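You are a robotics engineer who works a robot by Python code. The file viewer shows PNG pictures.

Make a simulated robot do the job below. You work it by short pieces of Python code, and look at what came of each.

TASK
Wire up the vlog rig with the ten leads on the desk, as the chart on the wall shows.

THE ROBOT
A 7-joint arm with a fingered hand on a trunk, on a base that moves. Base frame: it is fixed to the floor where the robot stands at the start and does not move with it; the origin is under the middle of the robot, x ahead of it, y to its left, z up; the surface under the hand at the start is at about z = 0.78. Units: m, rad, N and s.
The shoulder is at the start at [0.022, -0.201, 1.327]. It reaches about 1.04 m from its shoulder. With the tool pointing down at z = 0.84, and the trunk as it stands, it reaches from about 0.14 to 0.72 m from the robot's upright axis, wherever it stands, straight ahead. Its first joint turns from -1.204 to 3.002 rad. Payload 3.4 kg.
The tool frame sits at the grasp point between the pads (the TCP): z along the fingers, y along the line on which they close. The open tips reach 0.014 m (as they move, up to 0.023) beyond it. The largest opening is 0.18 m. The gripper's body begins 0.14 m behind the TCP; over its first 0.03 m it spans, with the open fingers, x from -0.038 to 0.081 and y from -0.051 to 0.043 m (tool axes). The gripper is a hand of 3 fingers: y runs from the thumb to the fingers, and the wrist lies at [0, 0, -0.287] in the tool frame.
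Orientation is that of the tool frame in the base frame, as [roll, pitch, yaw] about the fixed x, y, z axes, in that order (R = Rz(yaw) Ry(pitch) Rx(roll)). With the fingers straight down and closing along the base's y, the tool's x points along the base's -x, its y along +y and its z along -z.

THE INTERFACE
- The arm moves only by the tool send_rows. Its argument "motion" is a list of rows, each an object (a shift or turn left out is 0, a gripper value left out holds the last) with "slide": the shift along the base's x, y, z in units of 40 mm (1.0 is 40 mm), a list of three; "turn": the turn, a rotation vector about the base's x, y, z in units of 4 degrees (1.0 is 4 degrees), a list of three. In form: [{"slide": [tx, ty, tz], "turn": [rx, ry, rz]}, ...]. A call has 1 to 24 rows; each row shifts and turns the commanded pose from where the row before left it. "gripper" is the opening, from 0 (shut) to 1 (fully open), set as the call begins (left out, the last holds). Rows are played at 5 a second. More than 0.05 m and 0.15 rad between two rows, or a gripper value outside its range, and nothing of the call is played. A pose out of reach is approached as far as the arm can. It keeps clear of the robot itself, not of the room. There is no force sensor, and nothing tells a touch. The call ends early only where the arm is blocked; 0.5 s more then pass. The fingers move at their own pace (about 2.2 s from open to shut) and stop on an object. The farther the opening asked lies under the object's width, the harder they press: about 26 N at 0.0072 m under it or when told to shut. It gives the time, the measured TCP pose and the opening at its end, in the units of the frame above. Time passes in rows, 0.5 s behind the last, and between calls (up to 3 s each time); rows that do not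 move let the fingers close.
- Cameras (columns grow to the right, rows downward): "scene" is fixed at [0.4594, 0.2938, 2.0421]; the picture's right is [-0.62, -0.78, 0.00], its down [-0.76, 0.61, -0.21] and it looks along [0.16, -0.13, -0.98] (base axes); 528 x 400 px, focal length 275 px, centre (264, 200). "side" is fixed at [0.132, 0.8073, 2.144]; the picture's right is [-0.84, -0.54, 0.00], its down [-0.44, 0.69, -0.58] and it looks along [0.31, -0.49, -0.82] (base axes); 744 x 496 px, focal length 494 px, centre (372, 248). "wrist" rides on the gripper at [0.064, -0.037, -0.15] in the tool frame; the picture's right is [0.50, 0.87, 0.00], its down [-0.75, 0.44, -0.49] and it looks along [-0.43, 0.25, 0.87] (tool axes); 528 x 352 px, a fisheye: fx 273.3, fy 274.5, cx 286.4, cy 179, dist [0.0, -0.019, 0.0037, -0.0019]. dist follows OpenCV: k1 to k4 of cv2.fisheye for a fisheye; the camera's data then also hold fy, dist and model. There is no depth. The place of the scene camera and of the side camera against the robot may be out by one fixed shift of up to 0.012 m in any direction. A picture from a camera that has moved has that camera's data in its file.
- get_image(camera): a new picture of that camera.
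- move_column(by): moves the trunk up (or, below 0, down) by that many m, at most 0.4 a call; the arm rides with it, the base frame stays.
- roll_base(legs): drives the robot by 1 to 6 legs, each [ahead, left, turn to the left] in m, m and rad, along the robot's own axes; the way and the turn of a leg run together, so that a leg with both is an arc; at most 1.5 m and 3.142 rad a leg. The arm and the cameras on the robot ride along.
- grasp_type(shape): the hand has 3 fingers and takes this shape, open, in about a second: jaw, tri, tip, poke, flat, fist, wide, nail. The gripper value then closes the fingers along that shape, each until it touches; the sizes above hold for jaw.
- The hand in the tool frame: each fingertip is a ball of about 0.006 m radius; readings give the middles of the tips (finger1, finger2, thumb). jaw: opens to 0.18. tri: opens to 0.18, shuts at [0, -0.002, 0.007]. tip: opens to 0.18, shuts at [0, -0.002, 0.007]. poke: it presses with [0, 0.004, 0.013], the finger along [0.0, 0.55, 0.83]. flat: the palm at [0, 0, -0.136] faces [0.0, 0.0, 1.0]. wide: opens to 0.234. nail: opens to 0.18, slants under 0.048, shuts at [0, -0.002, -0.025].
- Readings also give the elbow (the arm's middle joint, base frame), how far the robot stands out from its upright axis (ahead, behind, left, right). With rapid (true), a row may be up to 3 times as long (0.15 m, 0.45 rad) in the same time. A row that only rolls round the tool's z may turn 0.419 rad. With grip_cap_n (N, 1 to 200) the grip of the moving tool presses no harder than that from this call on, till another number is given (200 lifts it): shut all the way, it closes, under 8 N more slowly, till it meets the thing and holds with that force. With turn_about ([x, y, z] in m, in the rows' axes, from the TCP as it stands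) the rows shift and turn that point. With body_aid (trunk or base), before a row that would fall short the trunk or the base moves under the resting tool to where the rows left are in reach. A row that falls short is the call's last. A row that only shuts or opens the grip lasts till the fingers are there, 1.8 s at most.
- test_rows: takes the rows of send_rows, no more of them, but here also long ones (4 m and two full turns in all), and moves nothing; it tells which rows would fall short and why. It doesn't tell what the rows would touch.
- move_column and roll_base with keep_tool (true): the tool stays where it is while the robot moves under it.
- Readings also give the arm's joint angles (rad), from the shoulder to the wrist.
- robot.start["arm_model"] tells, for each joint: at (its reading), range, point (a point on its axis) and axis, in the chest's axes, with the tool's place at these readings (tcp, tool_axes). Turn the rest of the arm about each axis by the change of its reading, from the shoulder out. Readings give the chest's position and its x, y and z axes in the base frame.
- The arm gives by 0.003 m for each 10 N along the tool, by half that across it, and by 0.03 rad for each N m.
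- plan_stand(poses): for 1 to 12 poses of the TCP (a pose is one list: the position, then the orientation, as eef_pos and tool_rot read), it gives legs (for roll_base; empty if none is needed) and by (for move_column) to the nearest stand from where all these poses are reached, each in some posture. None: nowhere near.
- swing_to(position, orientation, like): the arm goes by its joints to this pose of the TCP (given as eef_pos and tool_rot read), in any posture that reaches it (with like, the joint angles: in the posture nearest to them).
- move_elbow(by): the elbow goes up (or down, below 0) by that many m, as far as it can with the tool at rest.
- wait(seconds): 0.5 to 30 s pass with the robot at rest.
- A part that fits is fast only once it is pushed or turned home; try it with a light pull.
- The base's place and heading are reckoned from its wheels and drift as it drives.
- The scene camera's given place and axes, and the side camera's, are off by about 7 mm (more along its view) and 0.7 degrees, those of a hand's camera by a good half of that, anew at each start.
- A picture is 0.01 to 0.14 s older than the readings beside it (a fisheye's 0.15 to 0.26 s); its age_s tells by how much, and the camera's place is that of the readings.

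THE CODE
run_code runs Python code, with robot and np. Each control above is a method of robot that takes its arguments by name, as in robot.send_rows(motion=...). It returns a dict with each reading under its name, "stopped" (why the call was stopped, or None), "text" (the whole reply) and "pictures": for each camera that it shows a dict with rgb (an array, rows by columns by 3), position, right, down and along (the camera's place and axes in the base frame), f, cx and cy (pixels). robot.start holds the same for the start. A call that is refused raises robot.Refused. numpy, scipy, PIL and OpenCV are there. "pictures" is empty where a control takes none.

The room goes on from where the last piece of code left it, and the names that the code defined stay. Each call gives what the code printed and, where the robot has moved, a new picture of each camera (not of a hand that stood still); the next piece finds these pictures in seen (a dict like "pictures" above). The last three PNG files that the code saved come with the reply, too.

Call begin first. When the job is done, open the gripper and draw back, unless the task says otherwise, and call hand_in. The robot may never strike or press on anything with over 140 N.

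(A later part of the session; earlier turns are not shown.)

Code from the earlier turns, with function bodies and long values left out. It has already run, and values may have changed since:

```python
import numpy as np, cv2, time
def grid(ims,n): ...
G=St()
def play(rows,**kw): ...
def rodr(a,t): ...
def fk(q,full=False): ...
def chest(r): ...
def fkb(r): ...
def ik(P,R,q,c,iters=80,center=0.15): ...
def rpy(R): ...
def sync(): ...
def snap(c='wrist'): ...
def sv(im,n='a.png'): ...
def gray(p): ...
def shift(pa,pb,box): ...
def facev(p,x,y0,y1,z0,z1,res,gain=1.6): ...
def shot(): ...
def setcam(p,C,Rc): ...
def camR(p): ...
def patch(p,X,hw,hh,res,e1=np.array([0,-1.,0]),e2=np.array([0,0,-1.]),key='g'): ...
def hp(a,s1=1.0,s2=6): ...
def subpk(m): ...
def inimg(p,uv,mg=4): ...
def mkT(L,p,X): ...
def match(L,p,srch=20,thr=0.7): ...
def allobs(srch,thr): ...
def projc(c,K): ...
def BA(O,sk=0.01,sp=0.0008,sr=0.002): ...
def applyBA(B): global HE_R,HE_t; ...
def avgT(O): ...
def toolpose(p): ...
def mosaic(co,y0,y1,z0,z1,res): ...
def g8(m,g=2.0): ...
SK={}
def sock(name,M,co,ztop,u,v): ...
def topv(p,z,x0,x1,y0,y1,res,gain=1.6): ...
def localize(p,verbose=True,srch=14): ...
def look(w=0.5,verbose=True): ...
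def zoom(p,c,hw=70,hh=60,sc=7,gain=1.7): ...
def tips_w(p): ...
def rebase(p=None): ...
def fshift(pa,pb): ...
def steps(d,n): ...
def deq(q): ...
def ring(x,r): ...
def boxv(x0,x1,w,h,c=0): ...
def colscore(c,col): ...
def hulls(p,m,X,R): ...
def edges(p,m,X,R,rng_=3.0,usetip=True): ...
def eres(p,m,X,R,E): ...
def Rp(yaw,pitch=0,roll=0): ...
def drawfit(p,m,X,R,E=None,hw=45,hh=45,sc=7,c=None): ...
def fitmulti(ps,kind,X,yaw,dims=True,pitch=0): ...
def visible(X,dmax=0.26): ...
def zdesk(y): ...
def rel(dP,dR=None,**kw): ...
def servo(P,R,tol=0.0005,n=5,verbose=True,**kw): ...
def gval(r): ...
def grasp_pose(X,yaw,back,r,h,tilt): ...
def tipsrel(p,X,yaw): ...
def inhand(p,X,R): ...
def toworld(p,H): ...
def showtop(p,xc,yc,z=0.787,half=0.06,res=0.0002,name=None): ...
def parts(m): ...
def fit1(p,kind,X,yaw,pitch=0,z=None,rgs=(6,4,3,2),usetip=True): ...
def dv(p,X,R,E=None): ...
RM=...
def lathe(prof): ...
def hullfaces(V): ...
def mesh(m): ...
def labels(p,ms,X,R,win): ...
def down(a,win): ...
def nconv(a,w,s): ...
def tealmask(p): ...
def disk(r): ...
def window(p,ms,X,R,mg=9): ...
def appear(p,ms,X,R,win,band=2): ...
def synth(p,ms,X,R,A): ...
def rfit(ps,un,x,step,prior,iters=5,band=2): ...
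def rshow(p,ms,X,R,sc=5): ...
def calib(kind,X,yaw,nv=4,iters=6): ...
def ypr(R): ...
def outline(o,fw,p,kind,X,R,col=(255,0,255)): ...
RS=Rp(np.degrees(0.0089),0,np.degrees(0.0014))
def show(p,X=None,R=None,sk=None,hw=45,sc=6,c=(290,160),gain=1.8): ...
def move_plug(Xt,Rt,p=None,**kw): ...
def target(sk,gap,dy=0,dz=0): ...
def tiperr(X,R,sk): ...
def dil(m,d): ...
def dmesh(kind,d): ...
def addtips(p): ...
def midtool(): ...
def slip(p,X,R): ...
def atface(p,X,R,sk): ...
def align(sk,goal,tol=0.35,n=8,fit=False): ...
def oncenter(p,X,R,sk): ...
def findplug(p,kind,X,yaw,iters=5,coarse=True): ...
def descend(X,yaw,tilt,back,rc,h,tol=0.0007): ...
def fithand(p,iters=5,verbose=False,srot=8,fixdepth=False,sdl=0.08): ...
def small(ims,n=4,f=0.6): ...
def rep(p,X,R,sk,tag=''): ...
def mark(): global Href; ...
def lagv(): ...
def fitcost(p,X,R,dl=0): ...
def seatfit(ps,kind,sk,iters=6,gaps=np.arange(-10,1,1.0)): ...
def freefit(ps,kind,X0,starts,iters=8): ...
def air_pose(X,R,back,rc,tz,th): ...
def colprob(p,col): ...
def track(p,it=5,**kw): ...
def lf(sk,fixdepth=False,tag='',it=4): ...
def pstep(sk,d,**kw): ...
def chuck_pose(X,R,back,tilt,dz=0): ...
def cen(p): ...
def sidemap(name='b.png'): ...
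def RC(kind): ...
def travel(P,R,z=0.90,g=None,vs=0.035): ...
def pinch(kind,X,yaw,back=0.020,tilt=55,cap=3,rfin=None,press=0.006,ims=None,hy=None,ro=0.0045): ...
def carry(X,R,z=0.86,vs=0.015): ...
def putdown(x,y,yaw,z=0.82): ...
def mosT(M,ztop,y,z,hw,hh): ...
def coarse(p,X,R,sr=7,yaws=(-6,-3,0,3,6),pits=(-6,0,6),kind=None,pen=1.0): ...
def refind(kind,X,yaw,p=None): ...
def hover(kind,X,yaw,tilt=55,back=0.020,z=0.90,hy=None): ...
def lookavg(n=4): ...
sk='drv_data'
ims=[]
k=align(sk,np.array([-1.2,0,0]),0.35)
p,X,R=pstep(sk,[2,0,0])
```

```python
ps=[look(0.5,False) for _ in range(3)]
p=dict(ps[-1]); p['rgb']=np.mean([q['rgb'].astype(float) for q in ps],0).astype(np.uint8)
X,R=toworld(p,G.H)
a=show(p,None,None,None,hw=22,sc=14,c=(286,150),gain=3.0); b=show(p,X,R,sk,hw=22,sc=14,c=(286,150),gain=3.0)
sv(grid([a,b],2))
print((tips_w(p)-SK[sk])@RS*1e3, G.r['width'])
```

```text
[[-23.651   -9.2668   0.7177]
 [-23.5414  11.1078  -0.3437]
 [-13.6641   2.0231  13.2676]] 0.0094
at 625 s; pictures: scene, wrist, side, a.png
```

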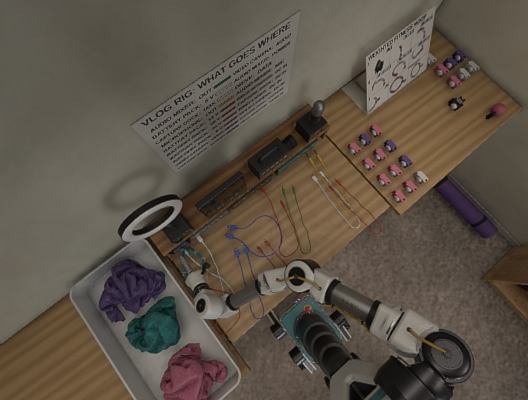

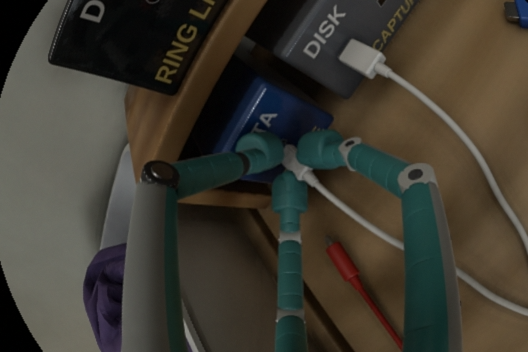

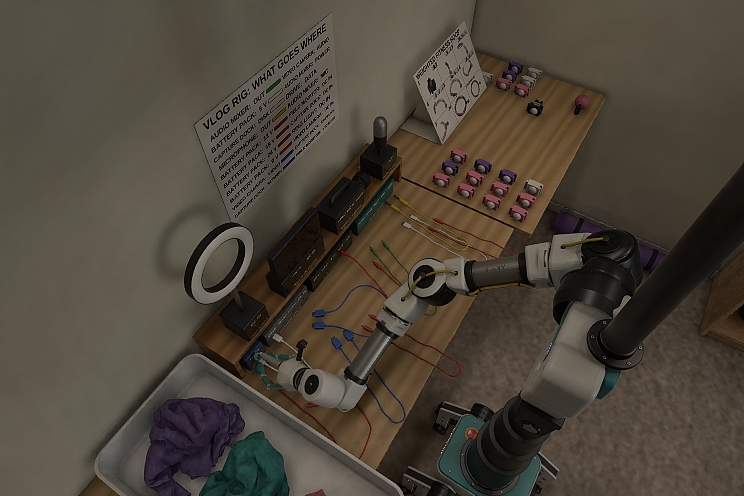

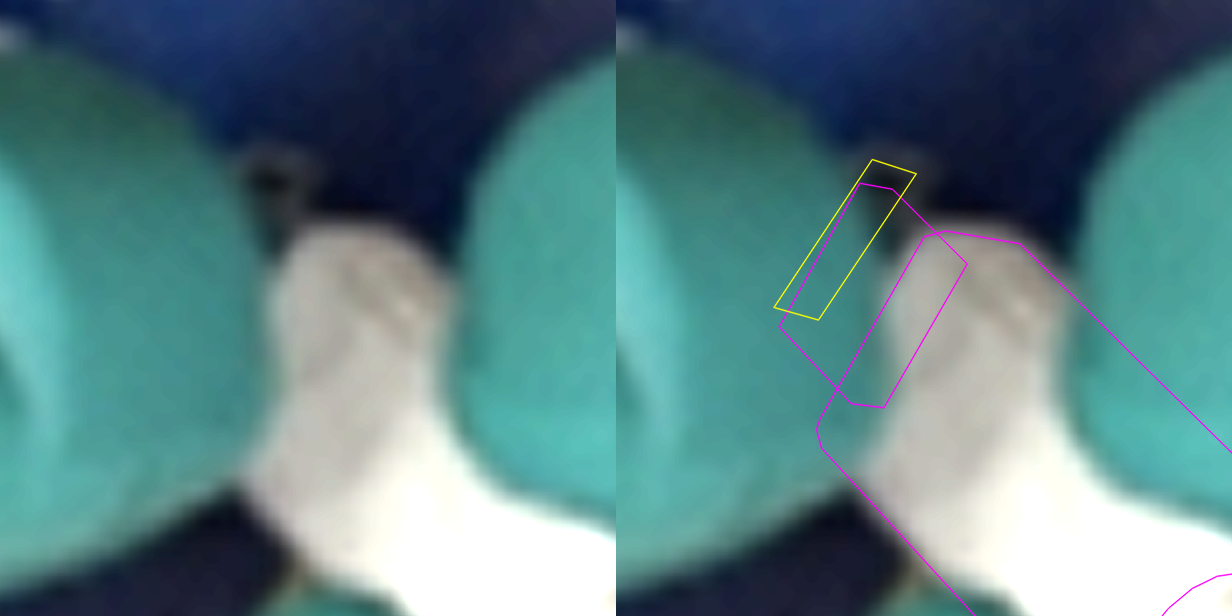

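```python
mark()
p,X,R=pstep(sk,[-4,0,0])
for i in range(3): p,X,R=lf(sk); print((tips_w(p)-SK[sk])@RS*1e3)
a=show(p,None,None,None,hw=30,sc=10,c=(290,155),gain=2.2); b=show(p,X,R,sk,hw=30,sc=10,c=(290,155),gain=2.2)
sv(grid([a,b],2))
```

```text
slip[ 0.8 -0.6  0.3] lag[ 1.5  0.3 -0.1] oc[-1.7  0.6  0.3 -1.6] tip [-2.81  0.16  1.38] ypr [ 0.8  2.5 -3.2] mid [-16.3   1.3  -0.1] dl 0.11 cost 0.31 nlm 5 t 627
 tip [-2.58  0.1   1.37] ypr [ 0.3  3.2 -0.1] mid [-16.5   1.1   0.2] dl 0.07 cost 0.28 nlm 5 t 627
[[-26.3489  -8.6385   1.1888]
 [-25.7018  11.6875  -0.5011]
 [-16.1667   2.3175  13.2494]]
 tip [-1.77  0.36  0.34] ypr [ 0.5  2.5 -0.2] mid [-17.3   0.9   1. ] dl 0.07 cost 0.30 nlm 5 t 628
[[-26.3217  -8.6696   1.2447]
 [-25.6736  11.6563  -0.4462]
 [-16.1402   2.2867  13.3058]]
 tip [-2.11  0.31  0.67] ypr [0.5 2.8 0.5] mid [-17.    1.    0.8] dl 0.09 cost 0.27 nlm 5 t 628
[[-26.3291  -8.6484   1.232 ]
 [-25.681   11.6777  -0.4566]
 [-16.1467   2.3065  13.2936]]
at 628 s; pictures: scene, wrist, side, a.png
```

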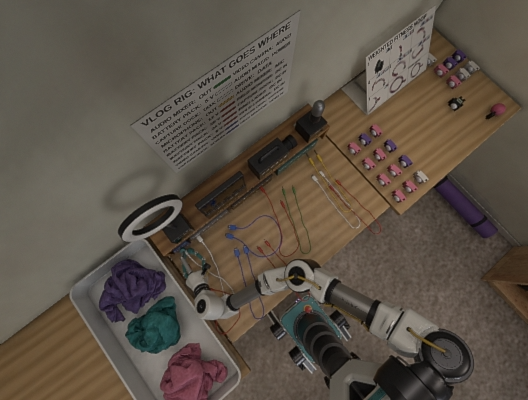

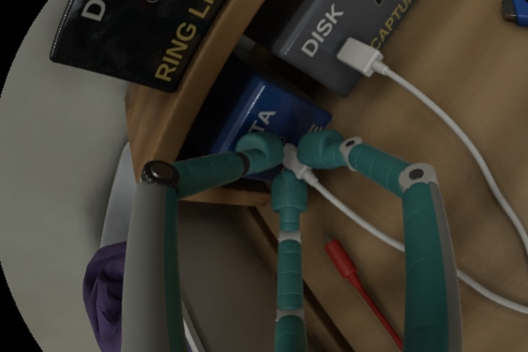

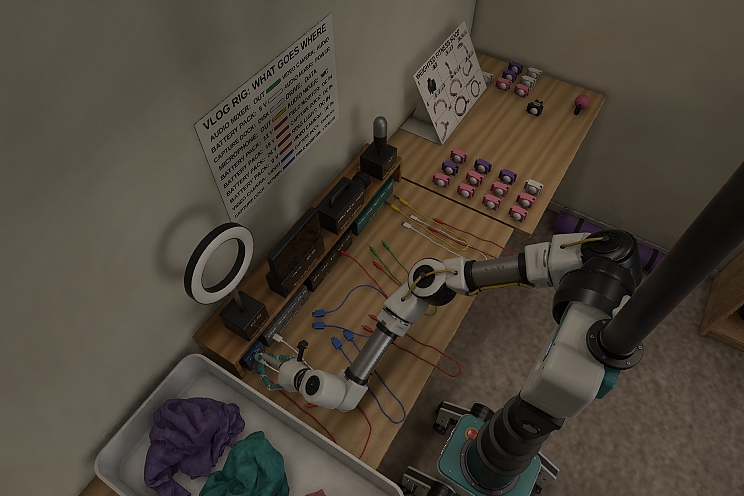

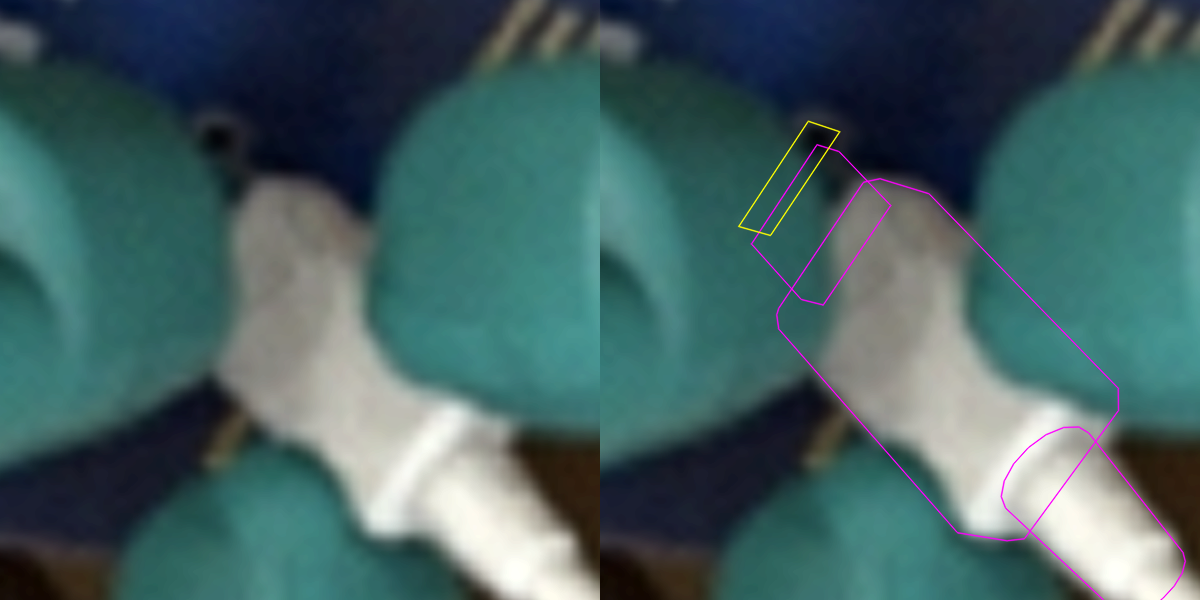

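```python
def tm(p): 
    t=(tips_w(p)-SK[sk])@RS*1e3; return (t[0]+t[1])/2
def atface(p,X,R,x0=0):
    T=X+R[:,0]*RM[G.kind]['Lt']*1e-3; d=RS.T@(T-p['position']); e=tiperr(X,R,sk); return (e-(e[0]-x0)/d[0]*d)[1:]
def ps2(d,**kw):
    p,X,R=pstep(sk,d,**kw); print('    tm',np.round(tm(p),2),'atface',np.round(atface(p,X,R),2),'w',G.r['width']); return p,X,R
ims=[]
mark()
p,X,R=ps2([-0.5,-1.3,-0.3])
mark()
p,X,R=ps2([2,0,0]); ims.append(show(p,X,R,sk))
p,X,R=ps2([1.5,0,0]); ims.append(show(p,X,R,sk))
small(ims,3,0.8)
```

```text
slip[-0.5  1.4 -0.1] lag[ 1.1 -0.4  0.1] oc[-1.8  0.1  0.  -0.4] tip [-2.02 -0.    0.31] ypr [ 3.2  2.9 -3.5] mid [-16.4   0.6   1. ] dl 0.13 cost 0.26 nlm 6 t 630
    tm [-25.37  -0.39   0.37] atface [ 0.9  -1.81] w 0.0102
slip[-0.4 -0.1 -0.1] lag[-0.5 -0.3  0. ] oc[-0.6 -0.2 -0.1 -0.4] tip [-0.85 -0.35  0.18] ypr [ 3.   3.3 -4.7] mid [-16.2   0.6   1.1] dl 0.14 cost 0.27 nlm 5 t 631
    tm [-24.31  -0.78  -0.38] atface [ 0.02 -0.71] w 0.0102
slip[-0.6 -1.1  0.8] lag[-1.1  0.6 -0. ] oc[ 0.8 -0.  -0.  -1.5] tip [-0.25 -0.49  1.06] ypr [ 0.8  6.3 -4.2] mid [-16.1   0.7   1.5] dl 0.11 cost 0.29 nlm 5 t 632
    tm [-23.    -0.     0.11] atface [-0.38  0.8 ] w 0.0096
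at 632 s; pictures: scene, wrist, side, a.png
```

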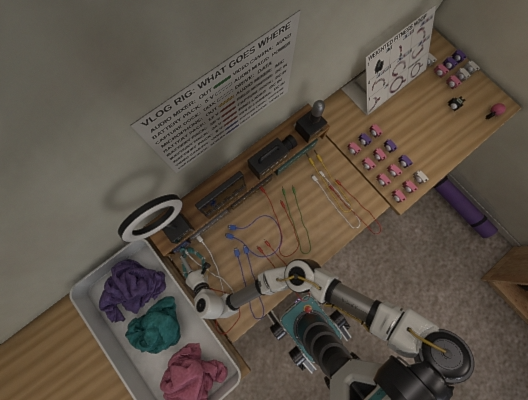

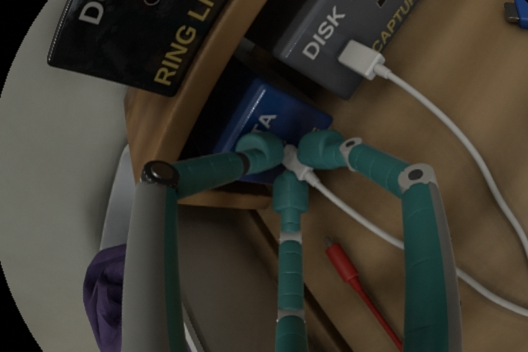

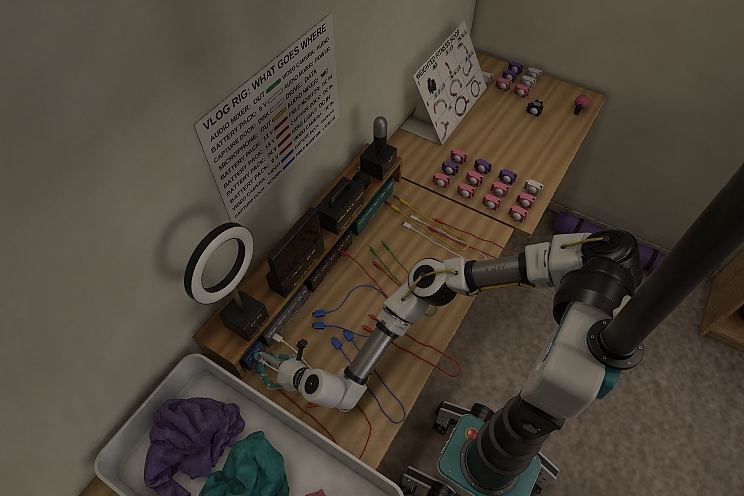

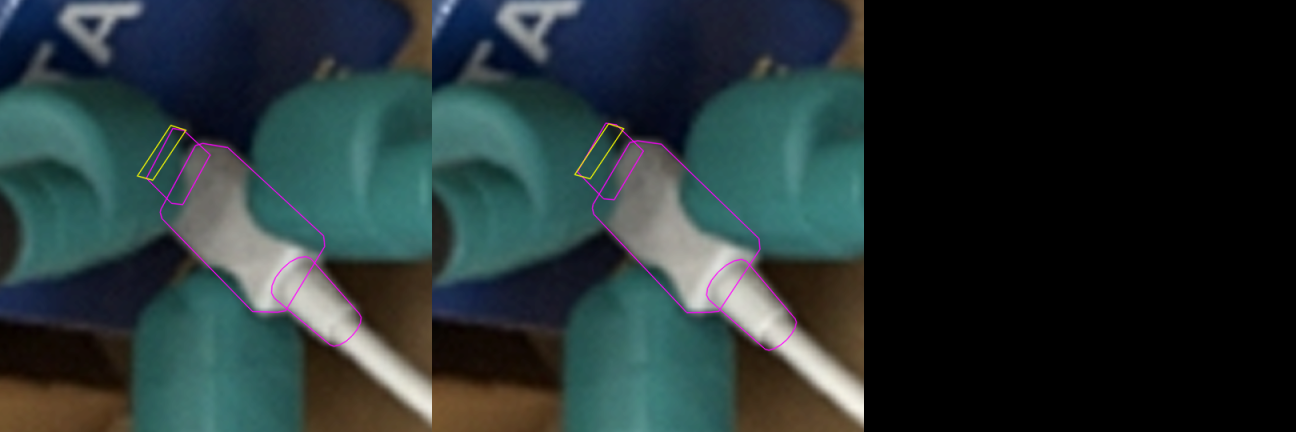

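```python
ims=[]
p,X,R=ps2([0,0.3,1.3]); ims.append(show(p,X,R,sk))
p,X,R=ps2([1.5,0,0],grip_cap_n=8); ims.append(show(p,X,R,sk))
small(ims,3,0.8)
```

```text
slip[-0.5 -2.  -0.5] lag[-1.1  0.8 -0.5] oc[ 0.5 -0.6 -0.2 -1.1] tip [-0.17 -0.88  0.53] ypr [-2.8  2.  -1.1] mid [-16.1   0.2   1.2] dl 0.09 cost 0.41 nlm 6 t 634
    tm [-22.8    0.68   1.28] atface [-0.81  0.35] w 0.0102
slip[-0.4 -1.6 -1.1] lag[-2.2  0.8  0.3] oc[ 1.1 -0.1 -0.  -1.1] tip [ 0.42 -0.42  0.69] ypr [-1.3  0.4 -1.9] mid [-16.2   0.4   1.1] dl 0.08 cost 0.35 nlm 5 t 634
    tm [-22.33   0.76   2.05] atface [-0.6   1.14] w 0.0101
at 634 s; pictures: scene, wrist, side, a.png
```

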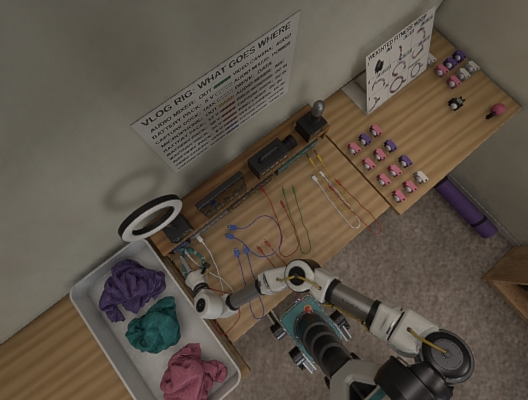

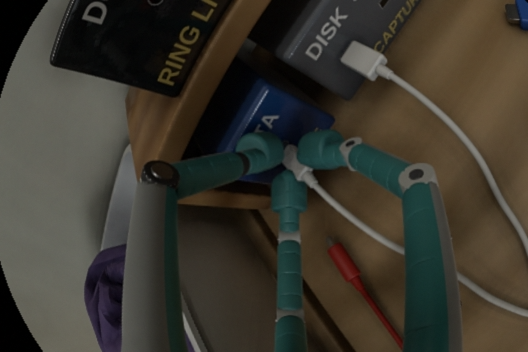

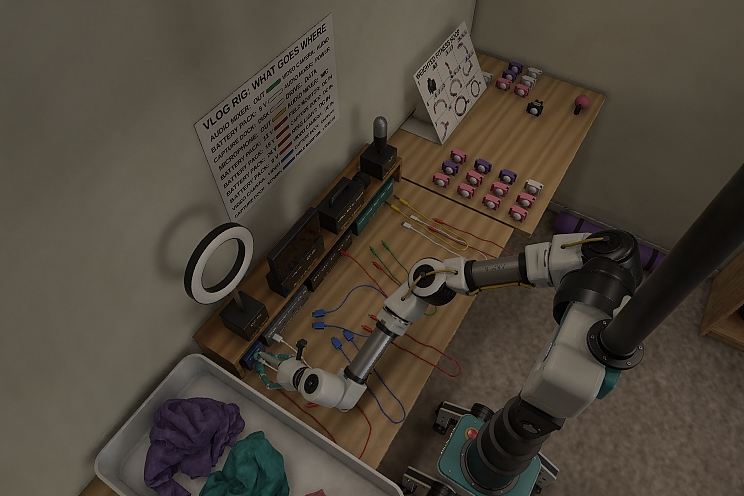

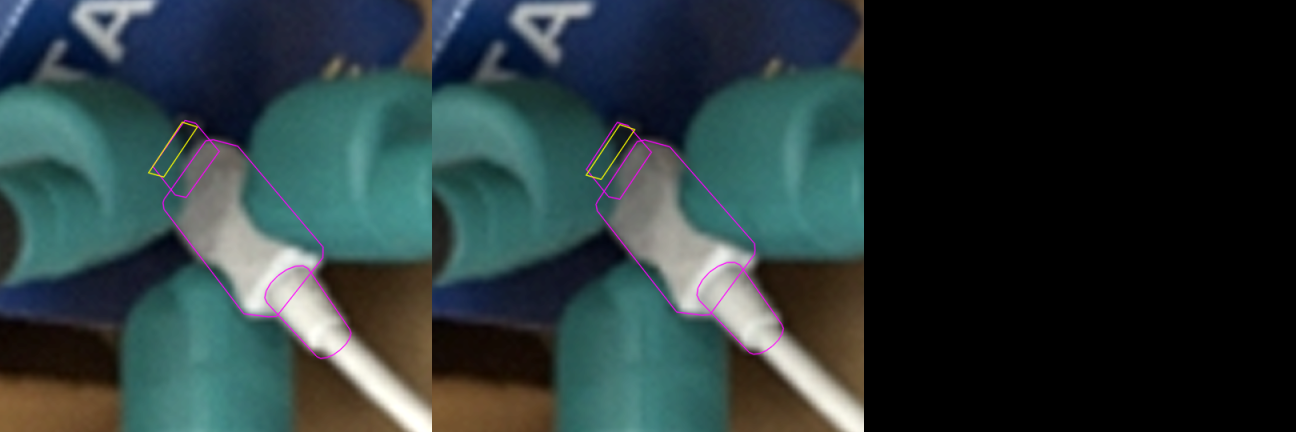

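```python
ims=[]
p,X,R=ps2([1.5,-0.4,0],grip_cap_n=15); ims.append(show(p,X,R,sk))
p,X,R=ps2([1.5,0,0]); ims.append(show(p,X,R,sk))
small(ims,3,0.8)
```

```text
slip[-1.  -0.8 -1.6] lag[-3.   0.9  0.2] oc[ 0.5  0.   0.  -0.1] tip [0.41 0.   0.1 ] ypr [ 1.2  0.7 -3. ] mid [-15.5   0.5   1.7] dl 0.13 cost 0.35 nlm 5 t 636
    tm [-21.8    0.58   1.42] atface [-0.18  0.54] w 0.0101
slip[-0.8 -1.  -1.5] lag[-4.1  0.7  0.1] oc[ 1.3 -0.3 -0.1 -0.4] tip [ 1.03 -0.44  0.11] ypr [ 1.1  0.8 -2.7] mid [-15.7   0.8   1.6] dl 0.15 cost 0.30 nlm 5 t 637
    tm [-21.36   0.38   1.32] atface [-0.9   1.21] w 0.0095
at 637 s; pictures: scene, wrist, side, a.png
```

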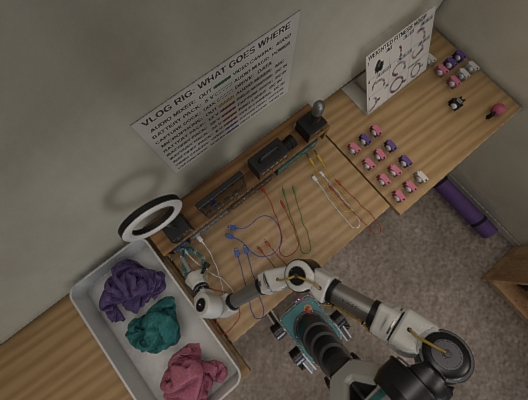

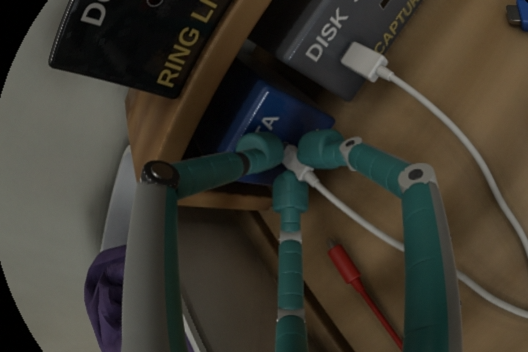

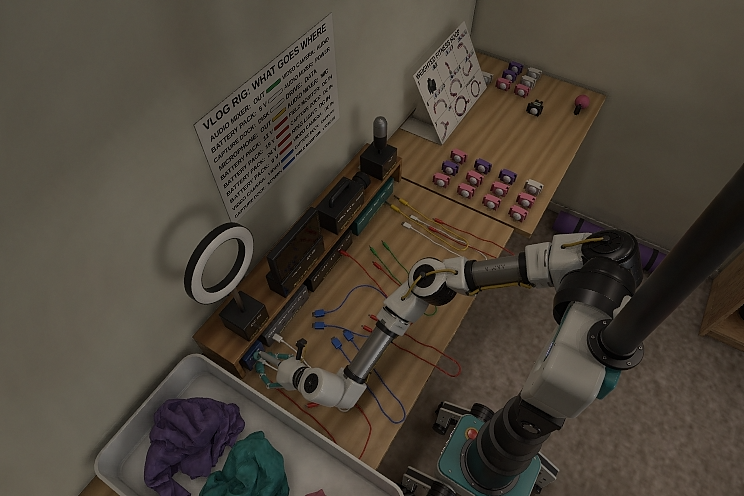

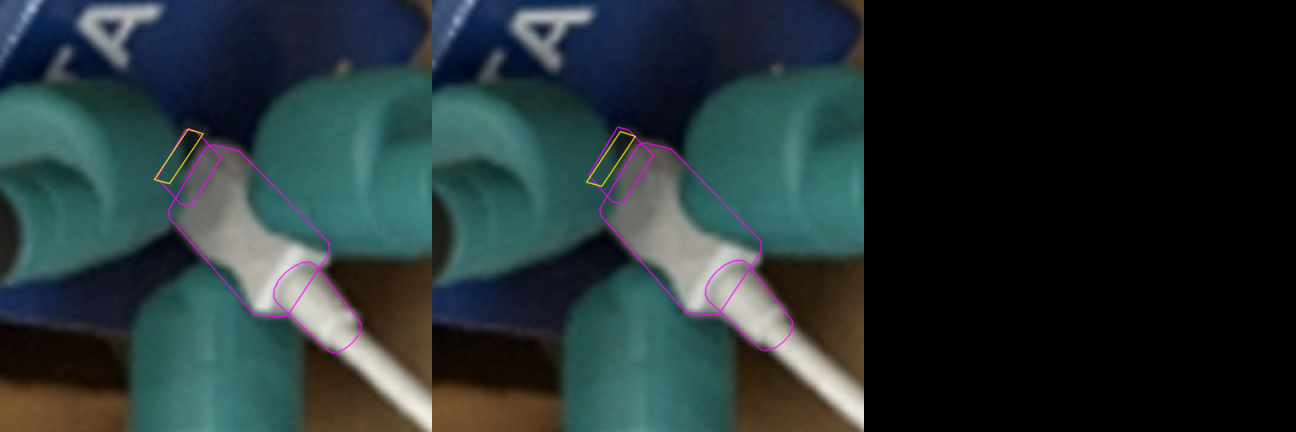

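```python
def twist(roll=0,pitch=0,yaw=0,C=None,d=(0,0,0),**kw):
    p=G.p; C=SK[sk] if C is None else C; dR=RS@Rp(yaw,pitch,roll)@RS.T
    dP=C+dR@(p['Pt']-C)-p['Pt']+RS@np.array(d)*1e-3
    rel(dP,dR,**kw); p=look(0.5,False); X,R=track(p,4,fixdepth=True)
    rep(p,X,R,sk,'lag'+str(np.round(lagv(),1))+' oc'+str(np.round(oncenter(p,X,R,sk),1))); t=(tips_w(p)-SK[sk])@RS*1e3
    print('    tm',np.round(tm(p),2),'froll %.1f'%np.degrees(np.arctan2(t[1,2]-t[0,2],t[1,1]-t[0,1])),'w',G.r['width']); return p,X,R
ims=[]
t=(tips_w(G.p)-SK[sk])@RS*1e3; print(t)
p,X,R=twist(roll=3.5); ims.append(show(p,X,R,sk))
small(ims,3,0.8)
```

```text
[[-21.9048  -9.7692   2.375 ]
 [-20.815   10.5227   0.2627]
 [-11.6744   1.1726  14.4078]]
lag[-3.6  0.8 -0.1] oc[ 1.9 -0.3 -0.1 -0.4] tip [ 1.65 -0.42  0.11] ypr [0.9 1.  1.3] mid [-15.9   0.8   1.5] dl 0.12 cost 0.33 nlm 5 t 638
    tm [-20.89   0.38   1.2 ] froll -2.5 w 0.0095
at 638 s; pictures: scene, wrist, side, a.png
```

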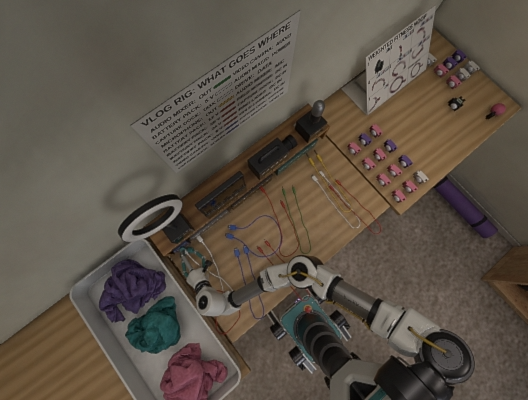

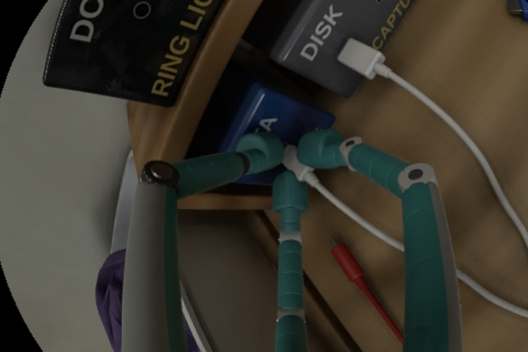

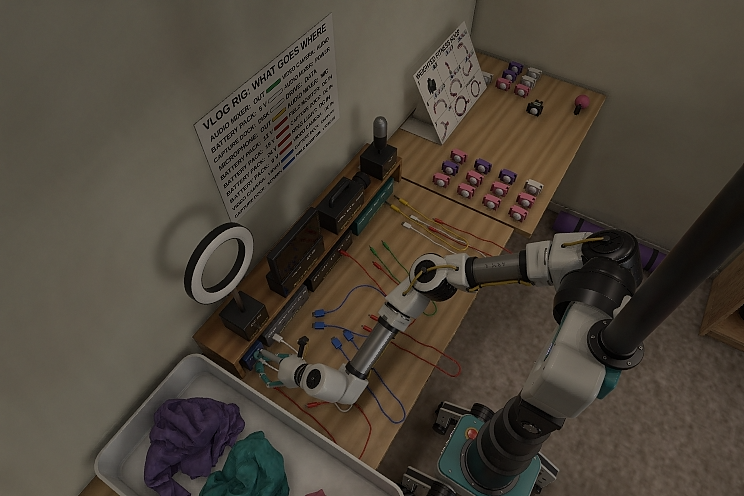

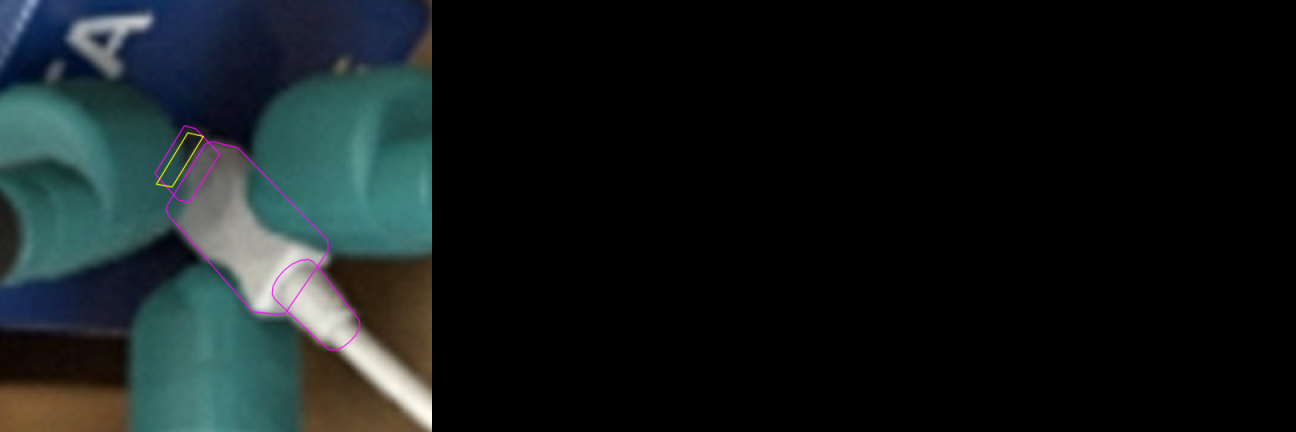

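```python
ims=[]
p,X,R=twist(roll=1,d=(1.5,0.2,0)); ims.append(show(p,X,R,sk))
p,X,R=twist(d=(1.5,0,0)); ims.append(show(p,X,R,sk))
small(ims,3,0.8)
```

```text
lag[-4.6  1.  -0.4] oc[-1.7 -0.1 -0.1  4.3] tip [ 1.1   1.4  -3.03] ypr [ 2.  -5.5 -0.9] mid [-15.1  -0.1   1.8] dl 0.09 cost 0.41 nlm 4 t 639
    tm [-19.98   1.39   1.62] froll 2.3 w 0.0105
lag[-5.   1.5  0.6] oc[-2.   0.3  0.1  4.3] tip [ 0.68  1.77 -2.81] ypr [ 2.4 -8.   1.5] mid [-13.7   0.2   2. ] dl 0.12 cost 0.36 nlm 4 t 640
    tm [-19.68   1.37   1.42] froll 6.4 w 0.0102
at 640 s; pictures: scene, wrist, side, a.png
```

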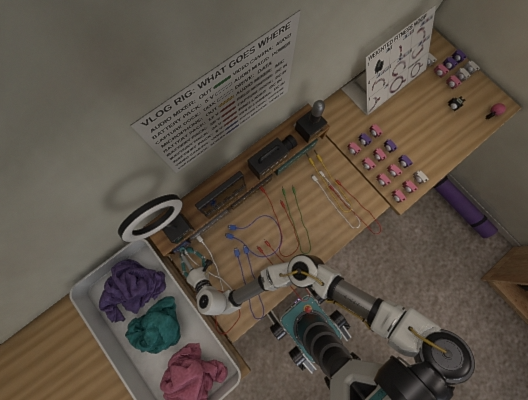

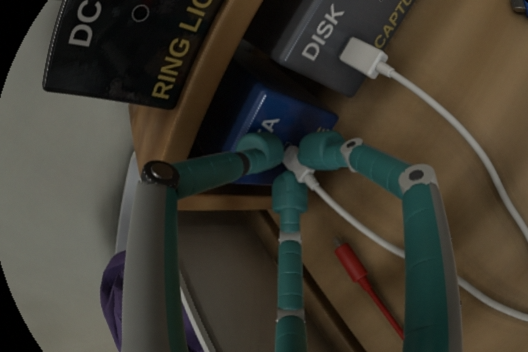

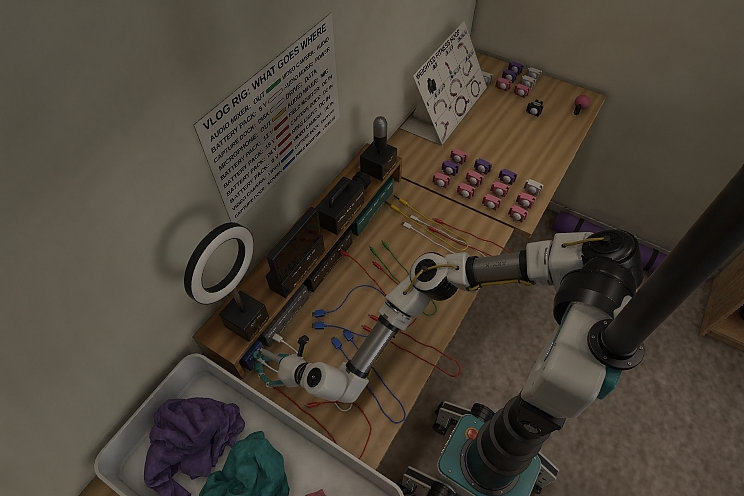

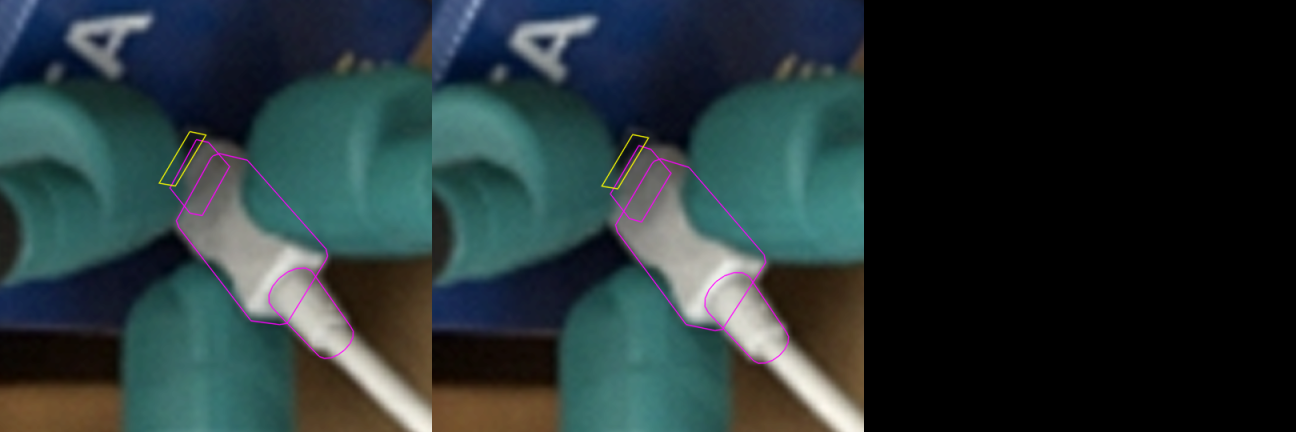

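```python
x,(m_,X,R)=seatfit([G.p],'usbc',sk); ims=[show(G.p,X,R,sk)]
rel(RS@np.array([-3.5,-0.6,0])*1e-3); ps=[look(0.5,False) for _ in range(2)]; p=ps[-1]
x,(m_,X,R)=seatfit(ps,'usbc',sk); ims.append(show(p,X,R,sk)); ims.append(show(p,None,None,None))
print((tips_w(p)-SK[sk])@RS*1e3, lagv())
small(ims,3,0.8)
```

```text
drv_data body front (gap,y,z) [-4.03  0.14 -0.06] ypr [-2.6  0.  -1.2] dl 0.21 cost 0.34
drv_data body front (gap,y,z) [-2.55  0.15 -0.  ] ypr [ 1.6 -0.6 -0.6] dl 0.07 cost 0.38
[[-19.5991 -10.3328   2.3872]
 [-20.4658  10.2816   2.2639]
 [-10.5658   0.0751  14.741 ]] [-2.4834  1.0671  0.3466]
at 642 s; pictures: scene, wrist, side, a.png
```

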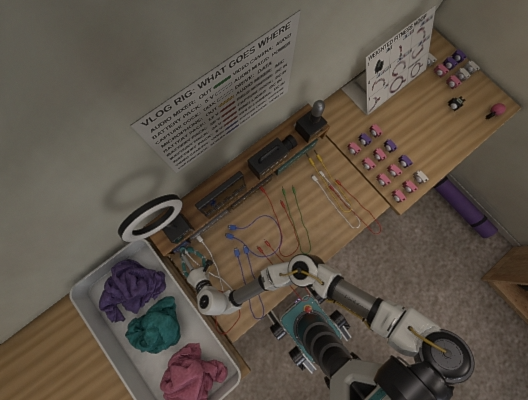

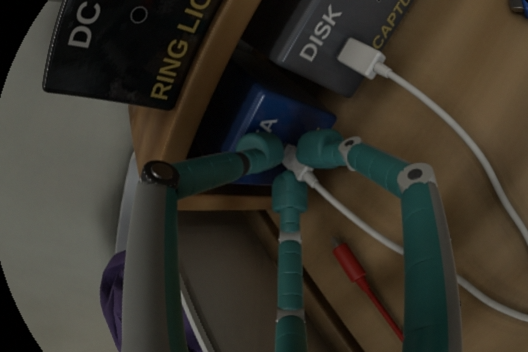

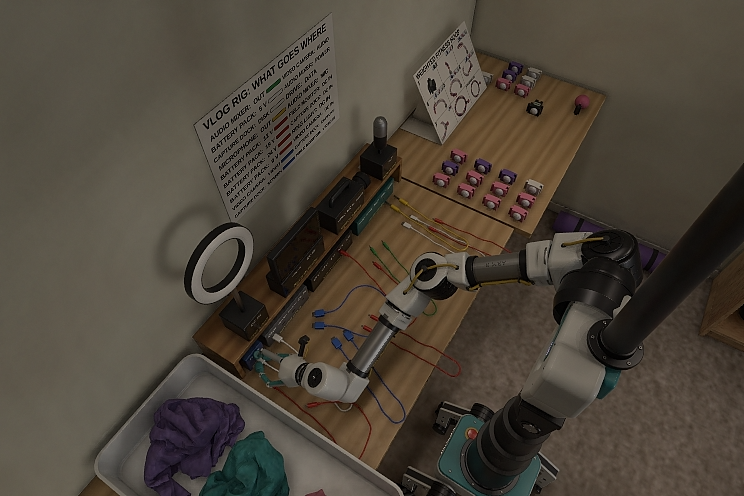

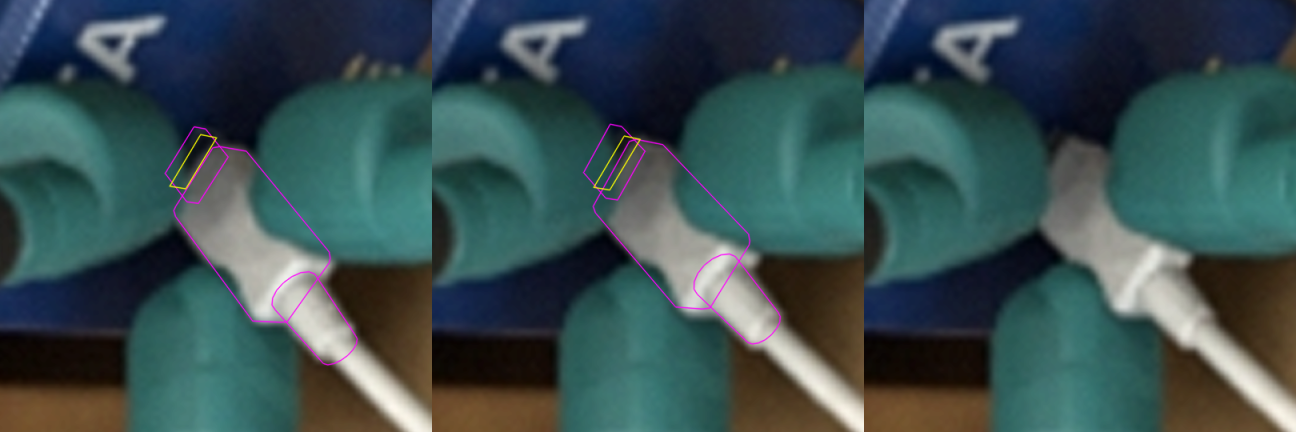

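```python
def wiggle(push,amp=0.6,cyc=1,**kw):
    pts=[(push*0.5,0,0),(push,0,0)]
    for c_ in range(cyc): pts+=[(push,amp,0),(push,amp,amp),(push,0,amp),(push,-amp,amp*0.5),(push,-amp,-amp*0.5),(push,0,-amp),(push,amp*0.5,-amp*0.5),(push,0,0)]
    rows=[]; prev=np.zeros(3)
    for q in pts:
        q=np.array(q,float); d=RS@(q-prev)*1e-3; prev=q
        rows.append(dict(slide=(d/0.04).tolist(),turn=[0,0,0]))
    ok=play(rows,**kw)
    if ok: G.P=G.P+RS@prev*1e-3
    return ok
def sf(n=2):
    ps=[look(0.5,False) for _ in range(n)]; p=ps[-1]; x,(m_,X,R)=seatfit(ps,G.kind,sk); t=(tips_w(p)-SK[sk])@RS*1e3
    print('    tm',np.round(tm(p),2),'thumb',np.round(t[2],1),'froll %.1f'%np.degrees(np.arctan2(t[1,2]-t[0,2],t[1,1]-t[0,1])),'lag',np.round(lagv(),1),'w',G.r['width'],'nlm',p['nlm']); return p,X,R
ims=[]
wiggle(2.0,0.5); p,X,R=sf(1); ims.append(show(p,X,R,sk)); ims.append(show(p))
small(ims,3,0.8)
```

```text
drv_data body front (gap,y,z) [-4.48 -0.29  0.03] ypr [ 2.1 -0.1  3.5] dl 0.25 cost 0.29
    tm [-19.5   -0.14   1.4 ] thumb [-10.   -0.   13.8] froll -0.3 lag [-3.9  0.9 -0.6] w 0.0099 nlm 4
at 645 s; pictures: scene, wrist, side, a.png
```

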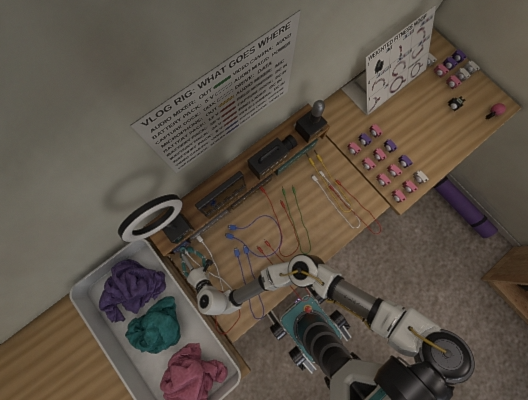

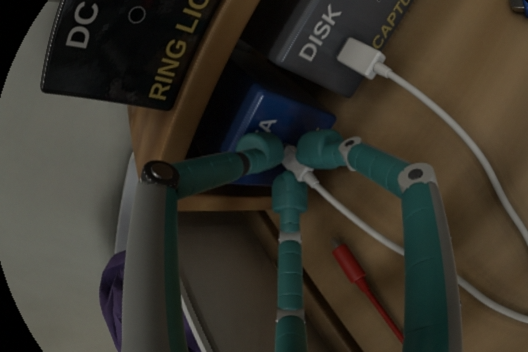

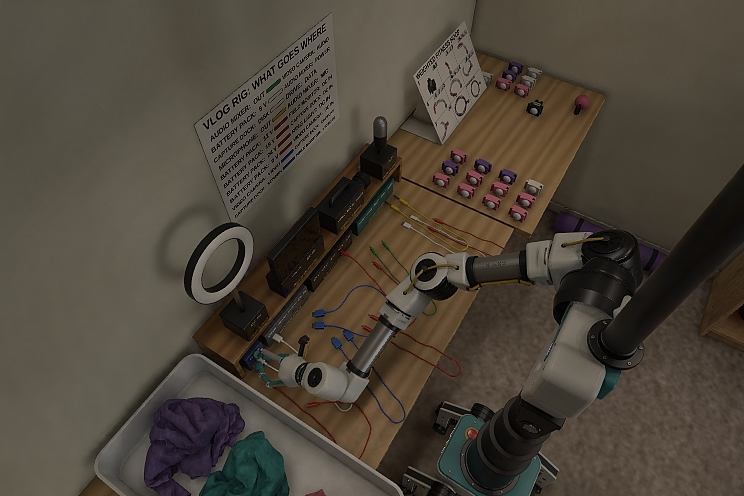

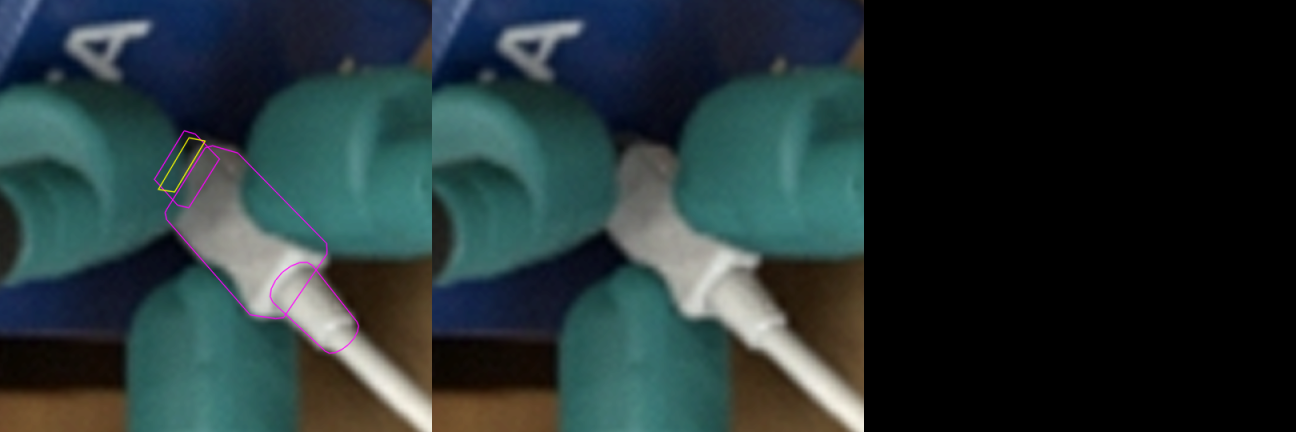

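```python
print(RC('usbc'),RC('usba'),RC('hdmi'),RC('dc'))
ims=[]
rel([0,0,0],gripper=gval(0.0092),grip_cap_n=200,hold=1); p,X,R=sf(1); ims.append(show(p,X,R,sk))
rel(RS@np.array([1.5,0.3,0])*1e-3); p,X,R=sf(1); ims.append(show(p,X,R,sk)); ims.append(show(p))
small(ims,3,0.8)
```

```text
0.012471131639722865 0.014780600461893766 0.017090069284064664 0.011893764434180141
drv_data body front (gap,y,z) [-4.32 -0.68  0.03] ypr [ 3.9 -2.3 -0.8] dl 0.14 cost 0.3
    tm [-14.65  -0.89   0.35] thumb [-6.6 -1.4 13.6] froll 1.9 lag [-0.1 -0.2 -0.6] w 0.0079 nlm 6
drv_data body front (gap,y,z) [-4.27 -0.45 -0.21] ypr [ 4.6 -1.1 -2.9] dl 0.23 cost 0.37
    tm [-14.48  -0.68  -0.1 ] thumb [-6.2 -0.8 13.6] froll -0.5 lag [-1.2  0.1 -0.6] w 0.0076 nlm 5
at 648 s; pictures: scene, wrist, side, a.png
```

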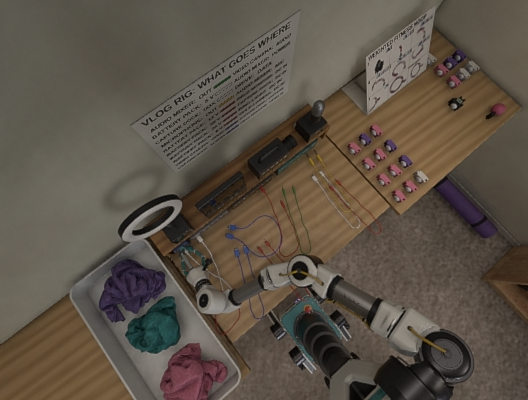

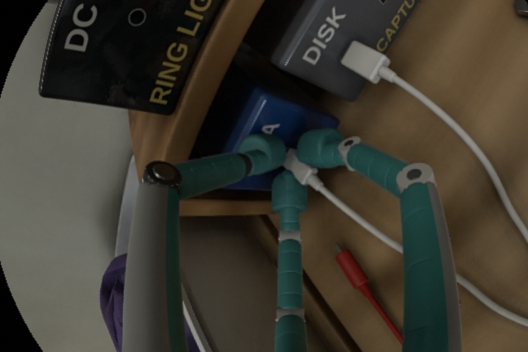

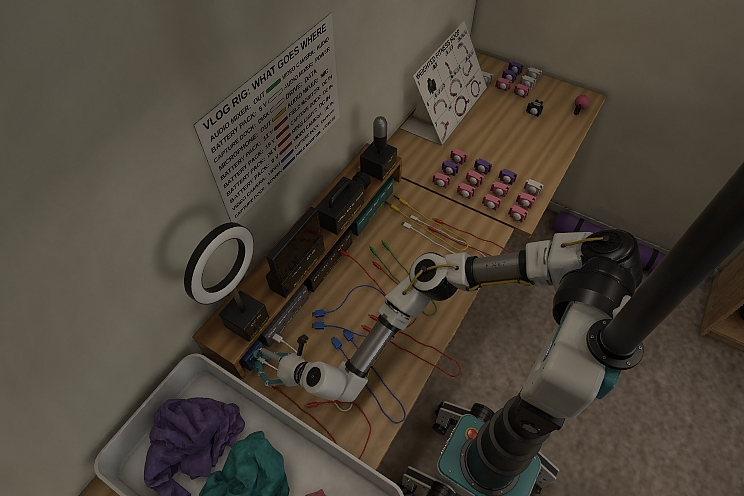

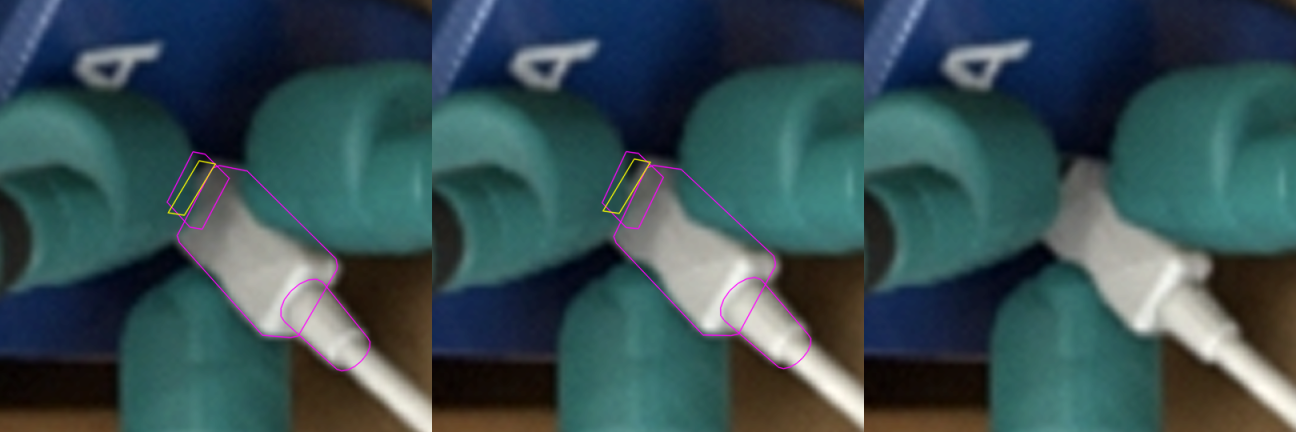

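```python
ims=[]
rel(RS@np.array([-1.3,0.6,0.6])*1e-3,grip_cap_n=1.5,hold=1); p,X,R=sf(1); ims.append(show(p,X,R,sk))
rel(RS@np.array([-2.5,0,0])*1e-3,vs=0.001); p,X,R=sf(1); ims.append(show(p,X,R,sk)); ims.append(show(p))
small(ims,3,0.8)
```

```text
drv_data body front (gap,y,z) [-3.04 -0.33 -0.42] ypr [ 2.9 -2.4 -0.4] dl 0.18 cost 0.32
    tm [-14.71  -0.66   1.41] thumb [-6.5 -0.7 14.8] froll 1.2 lag [-0.2 -0.4 -0. ] w 0.0075 nlm 5
drv_data body front (gap,y,z) [-2.37 -0.14 -0.22] ypr [ 1.8 -2.4 -0.2] dl 0.16 cost 0.34
    tm [-15.29  -0.83   1.96] thumb [-7.4 -0.6 14.6] froll 5.5 lag [ 1.4 -0.3 -0.2] w 0.0075 nlm 5
at 651 s; pictures: scene, wrist, side, a.png
```

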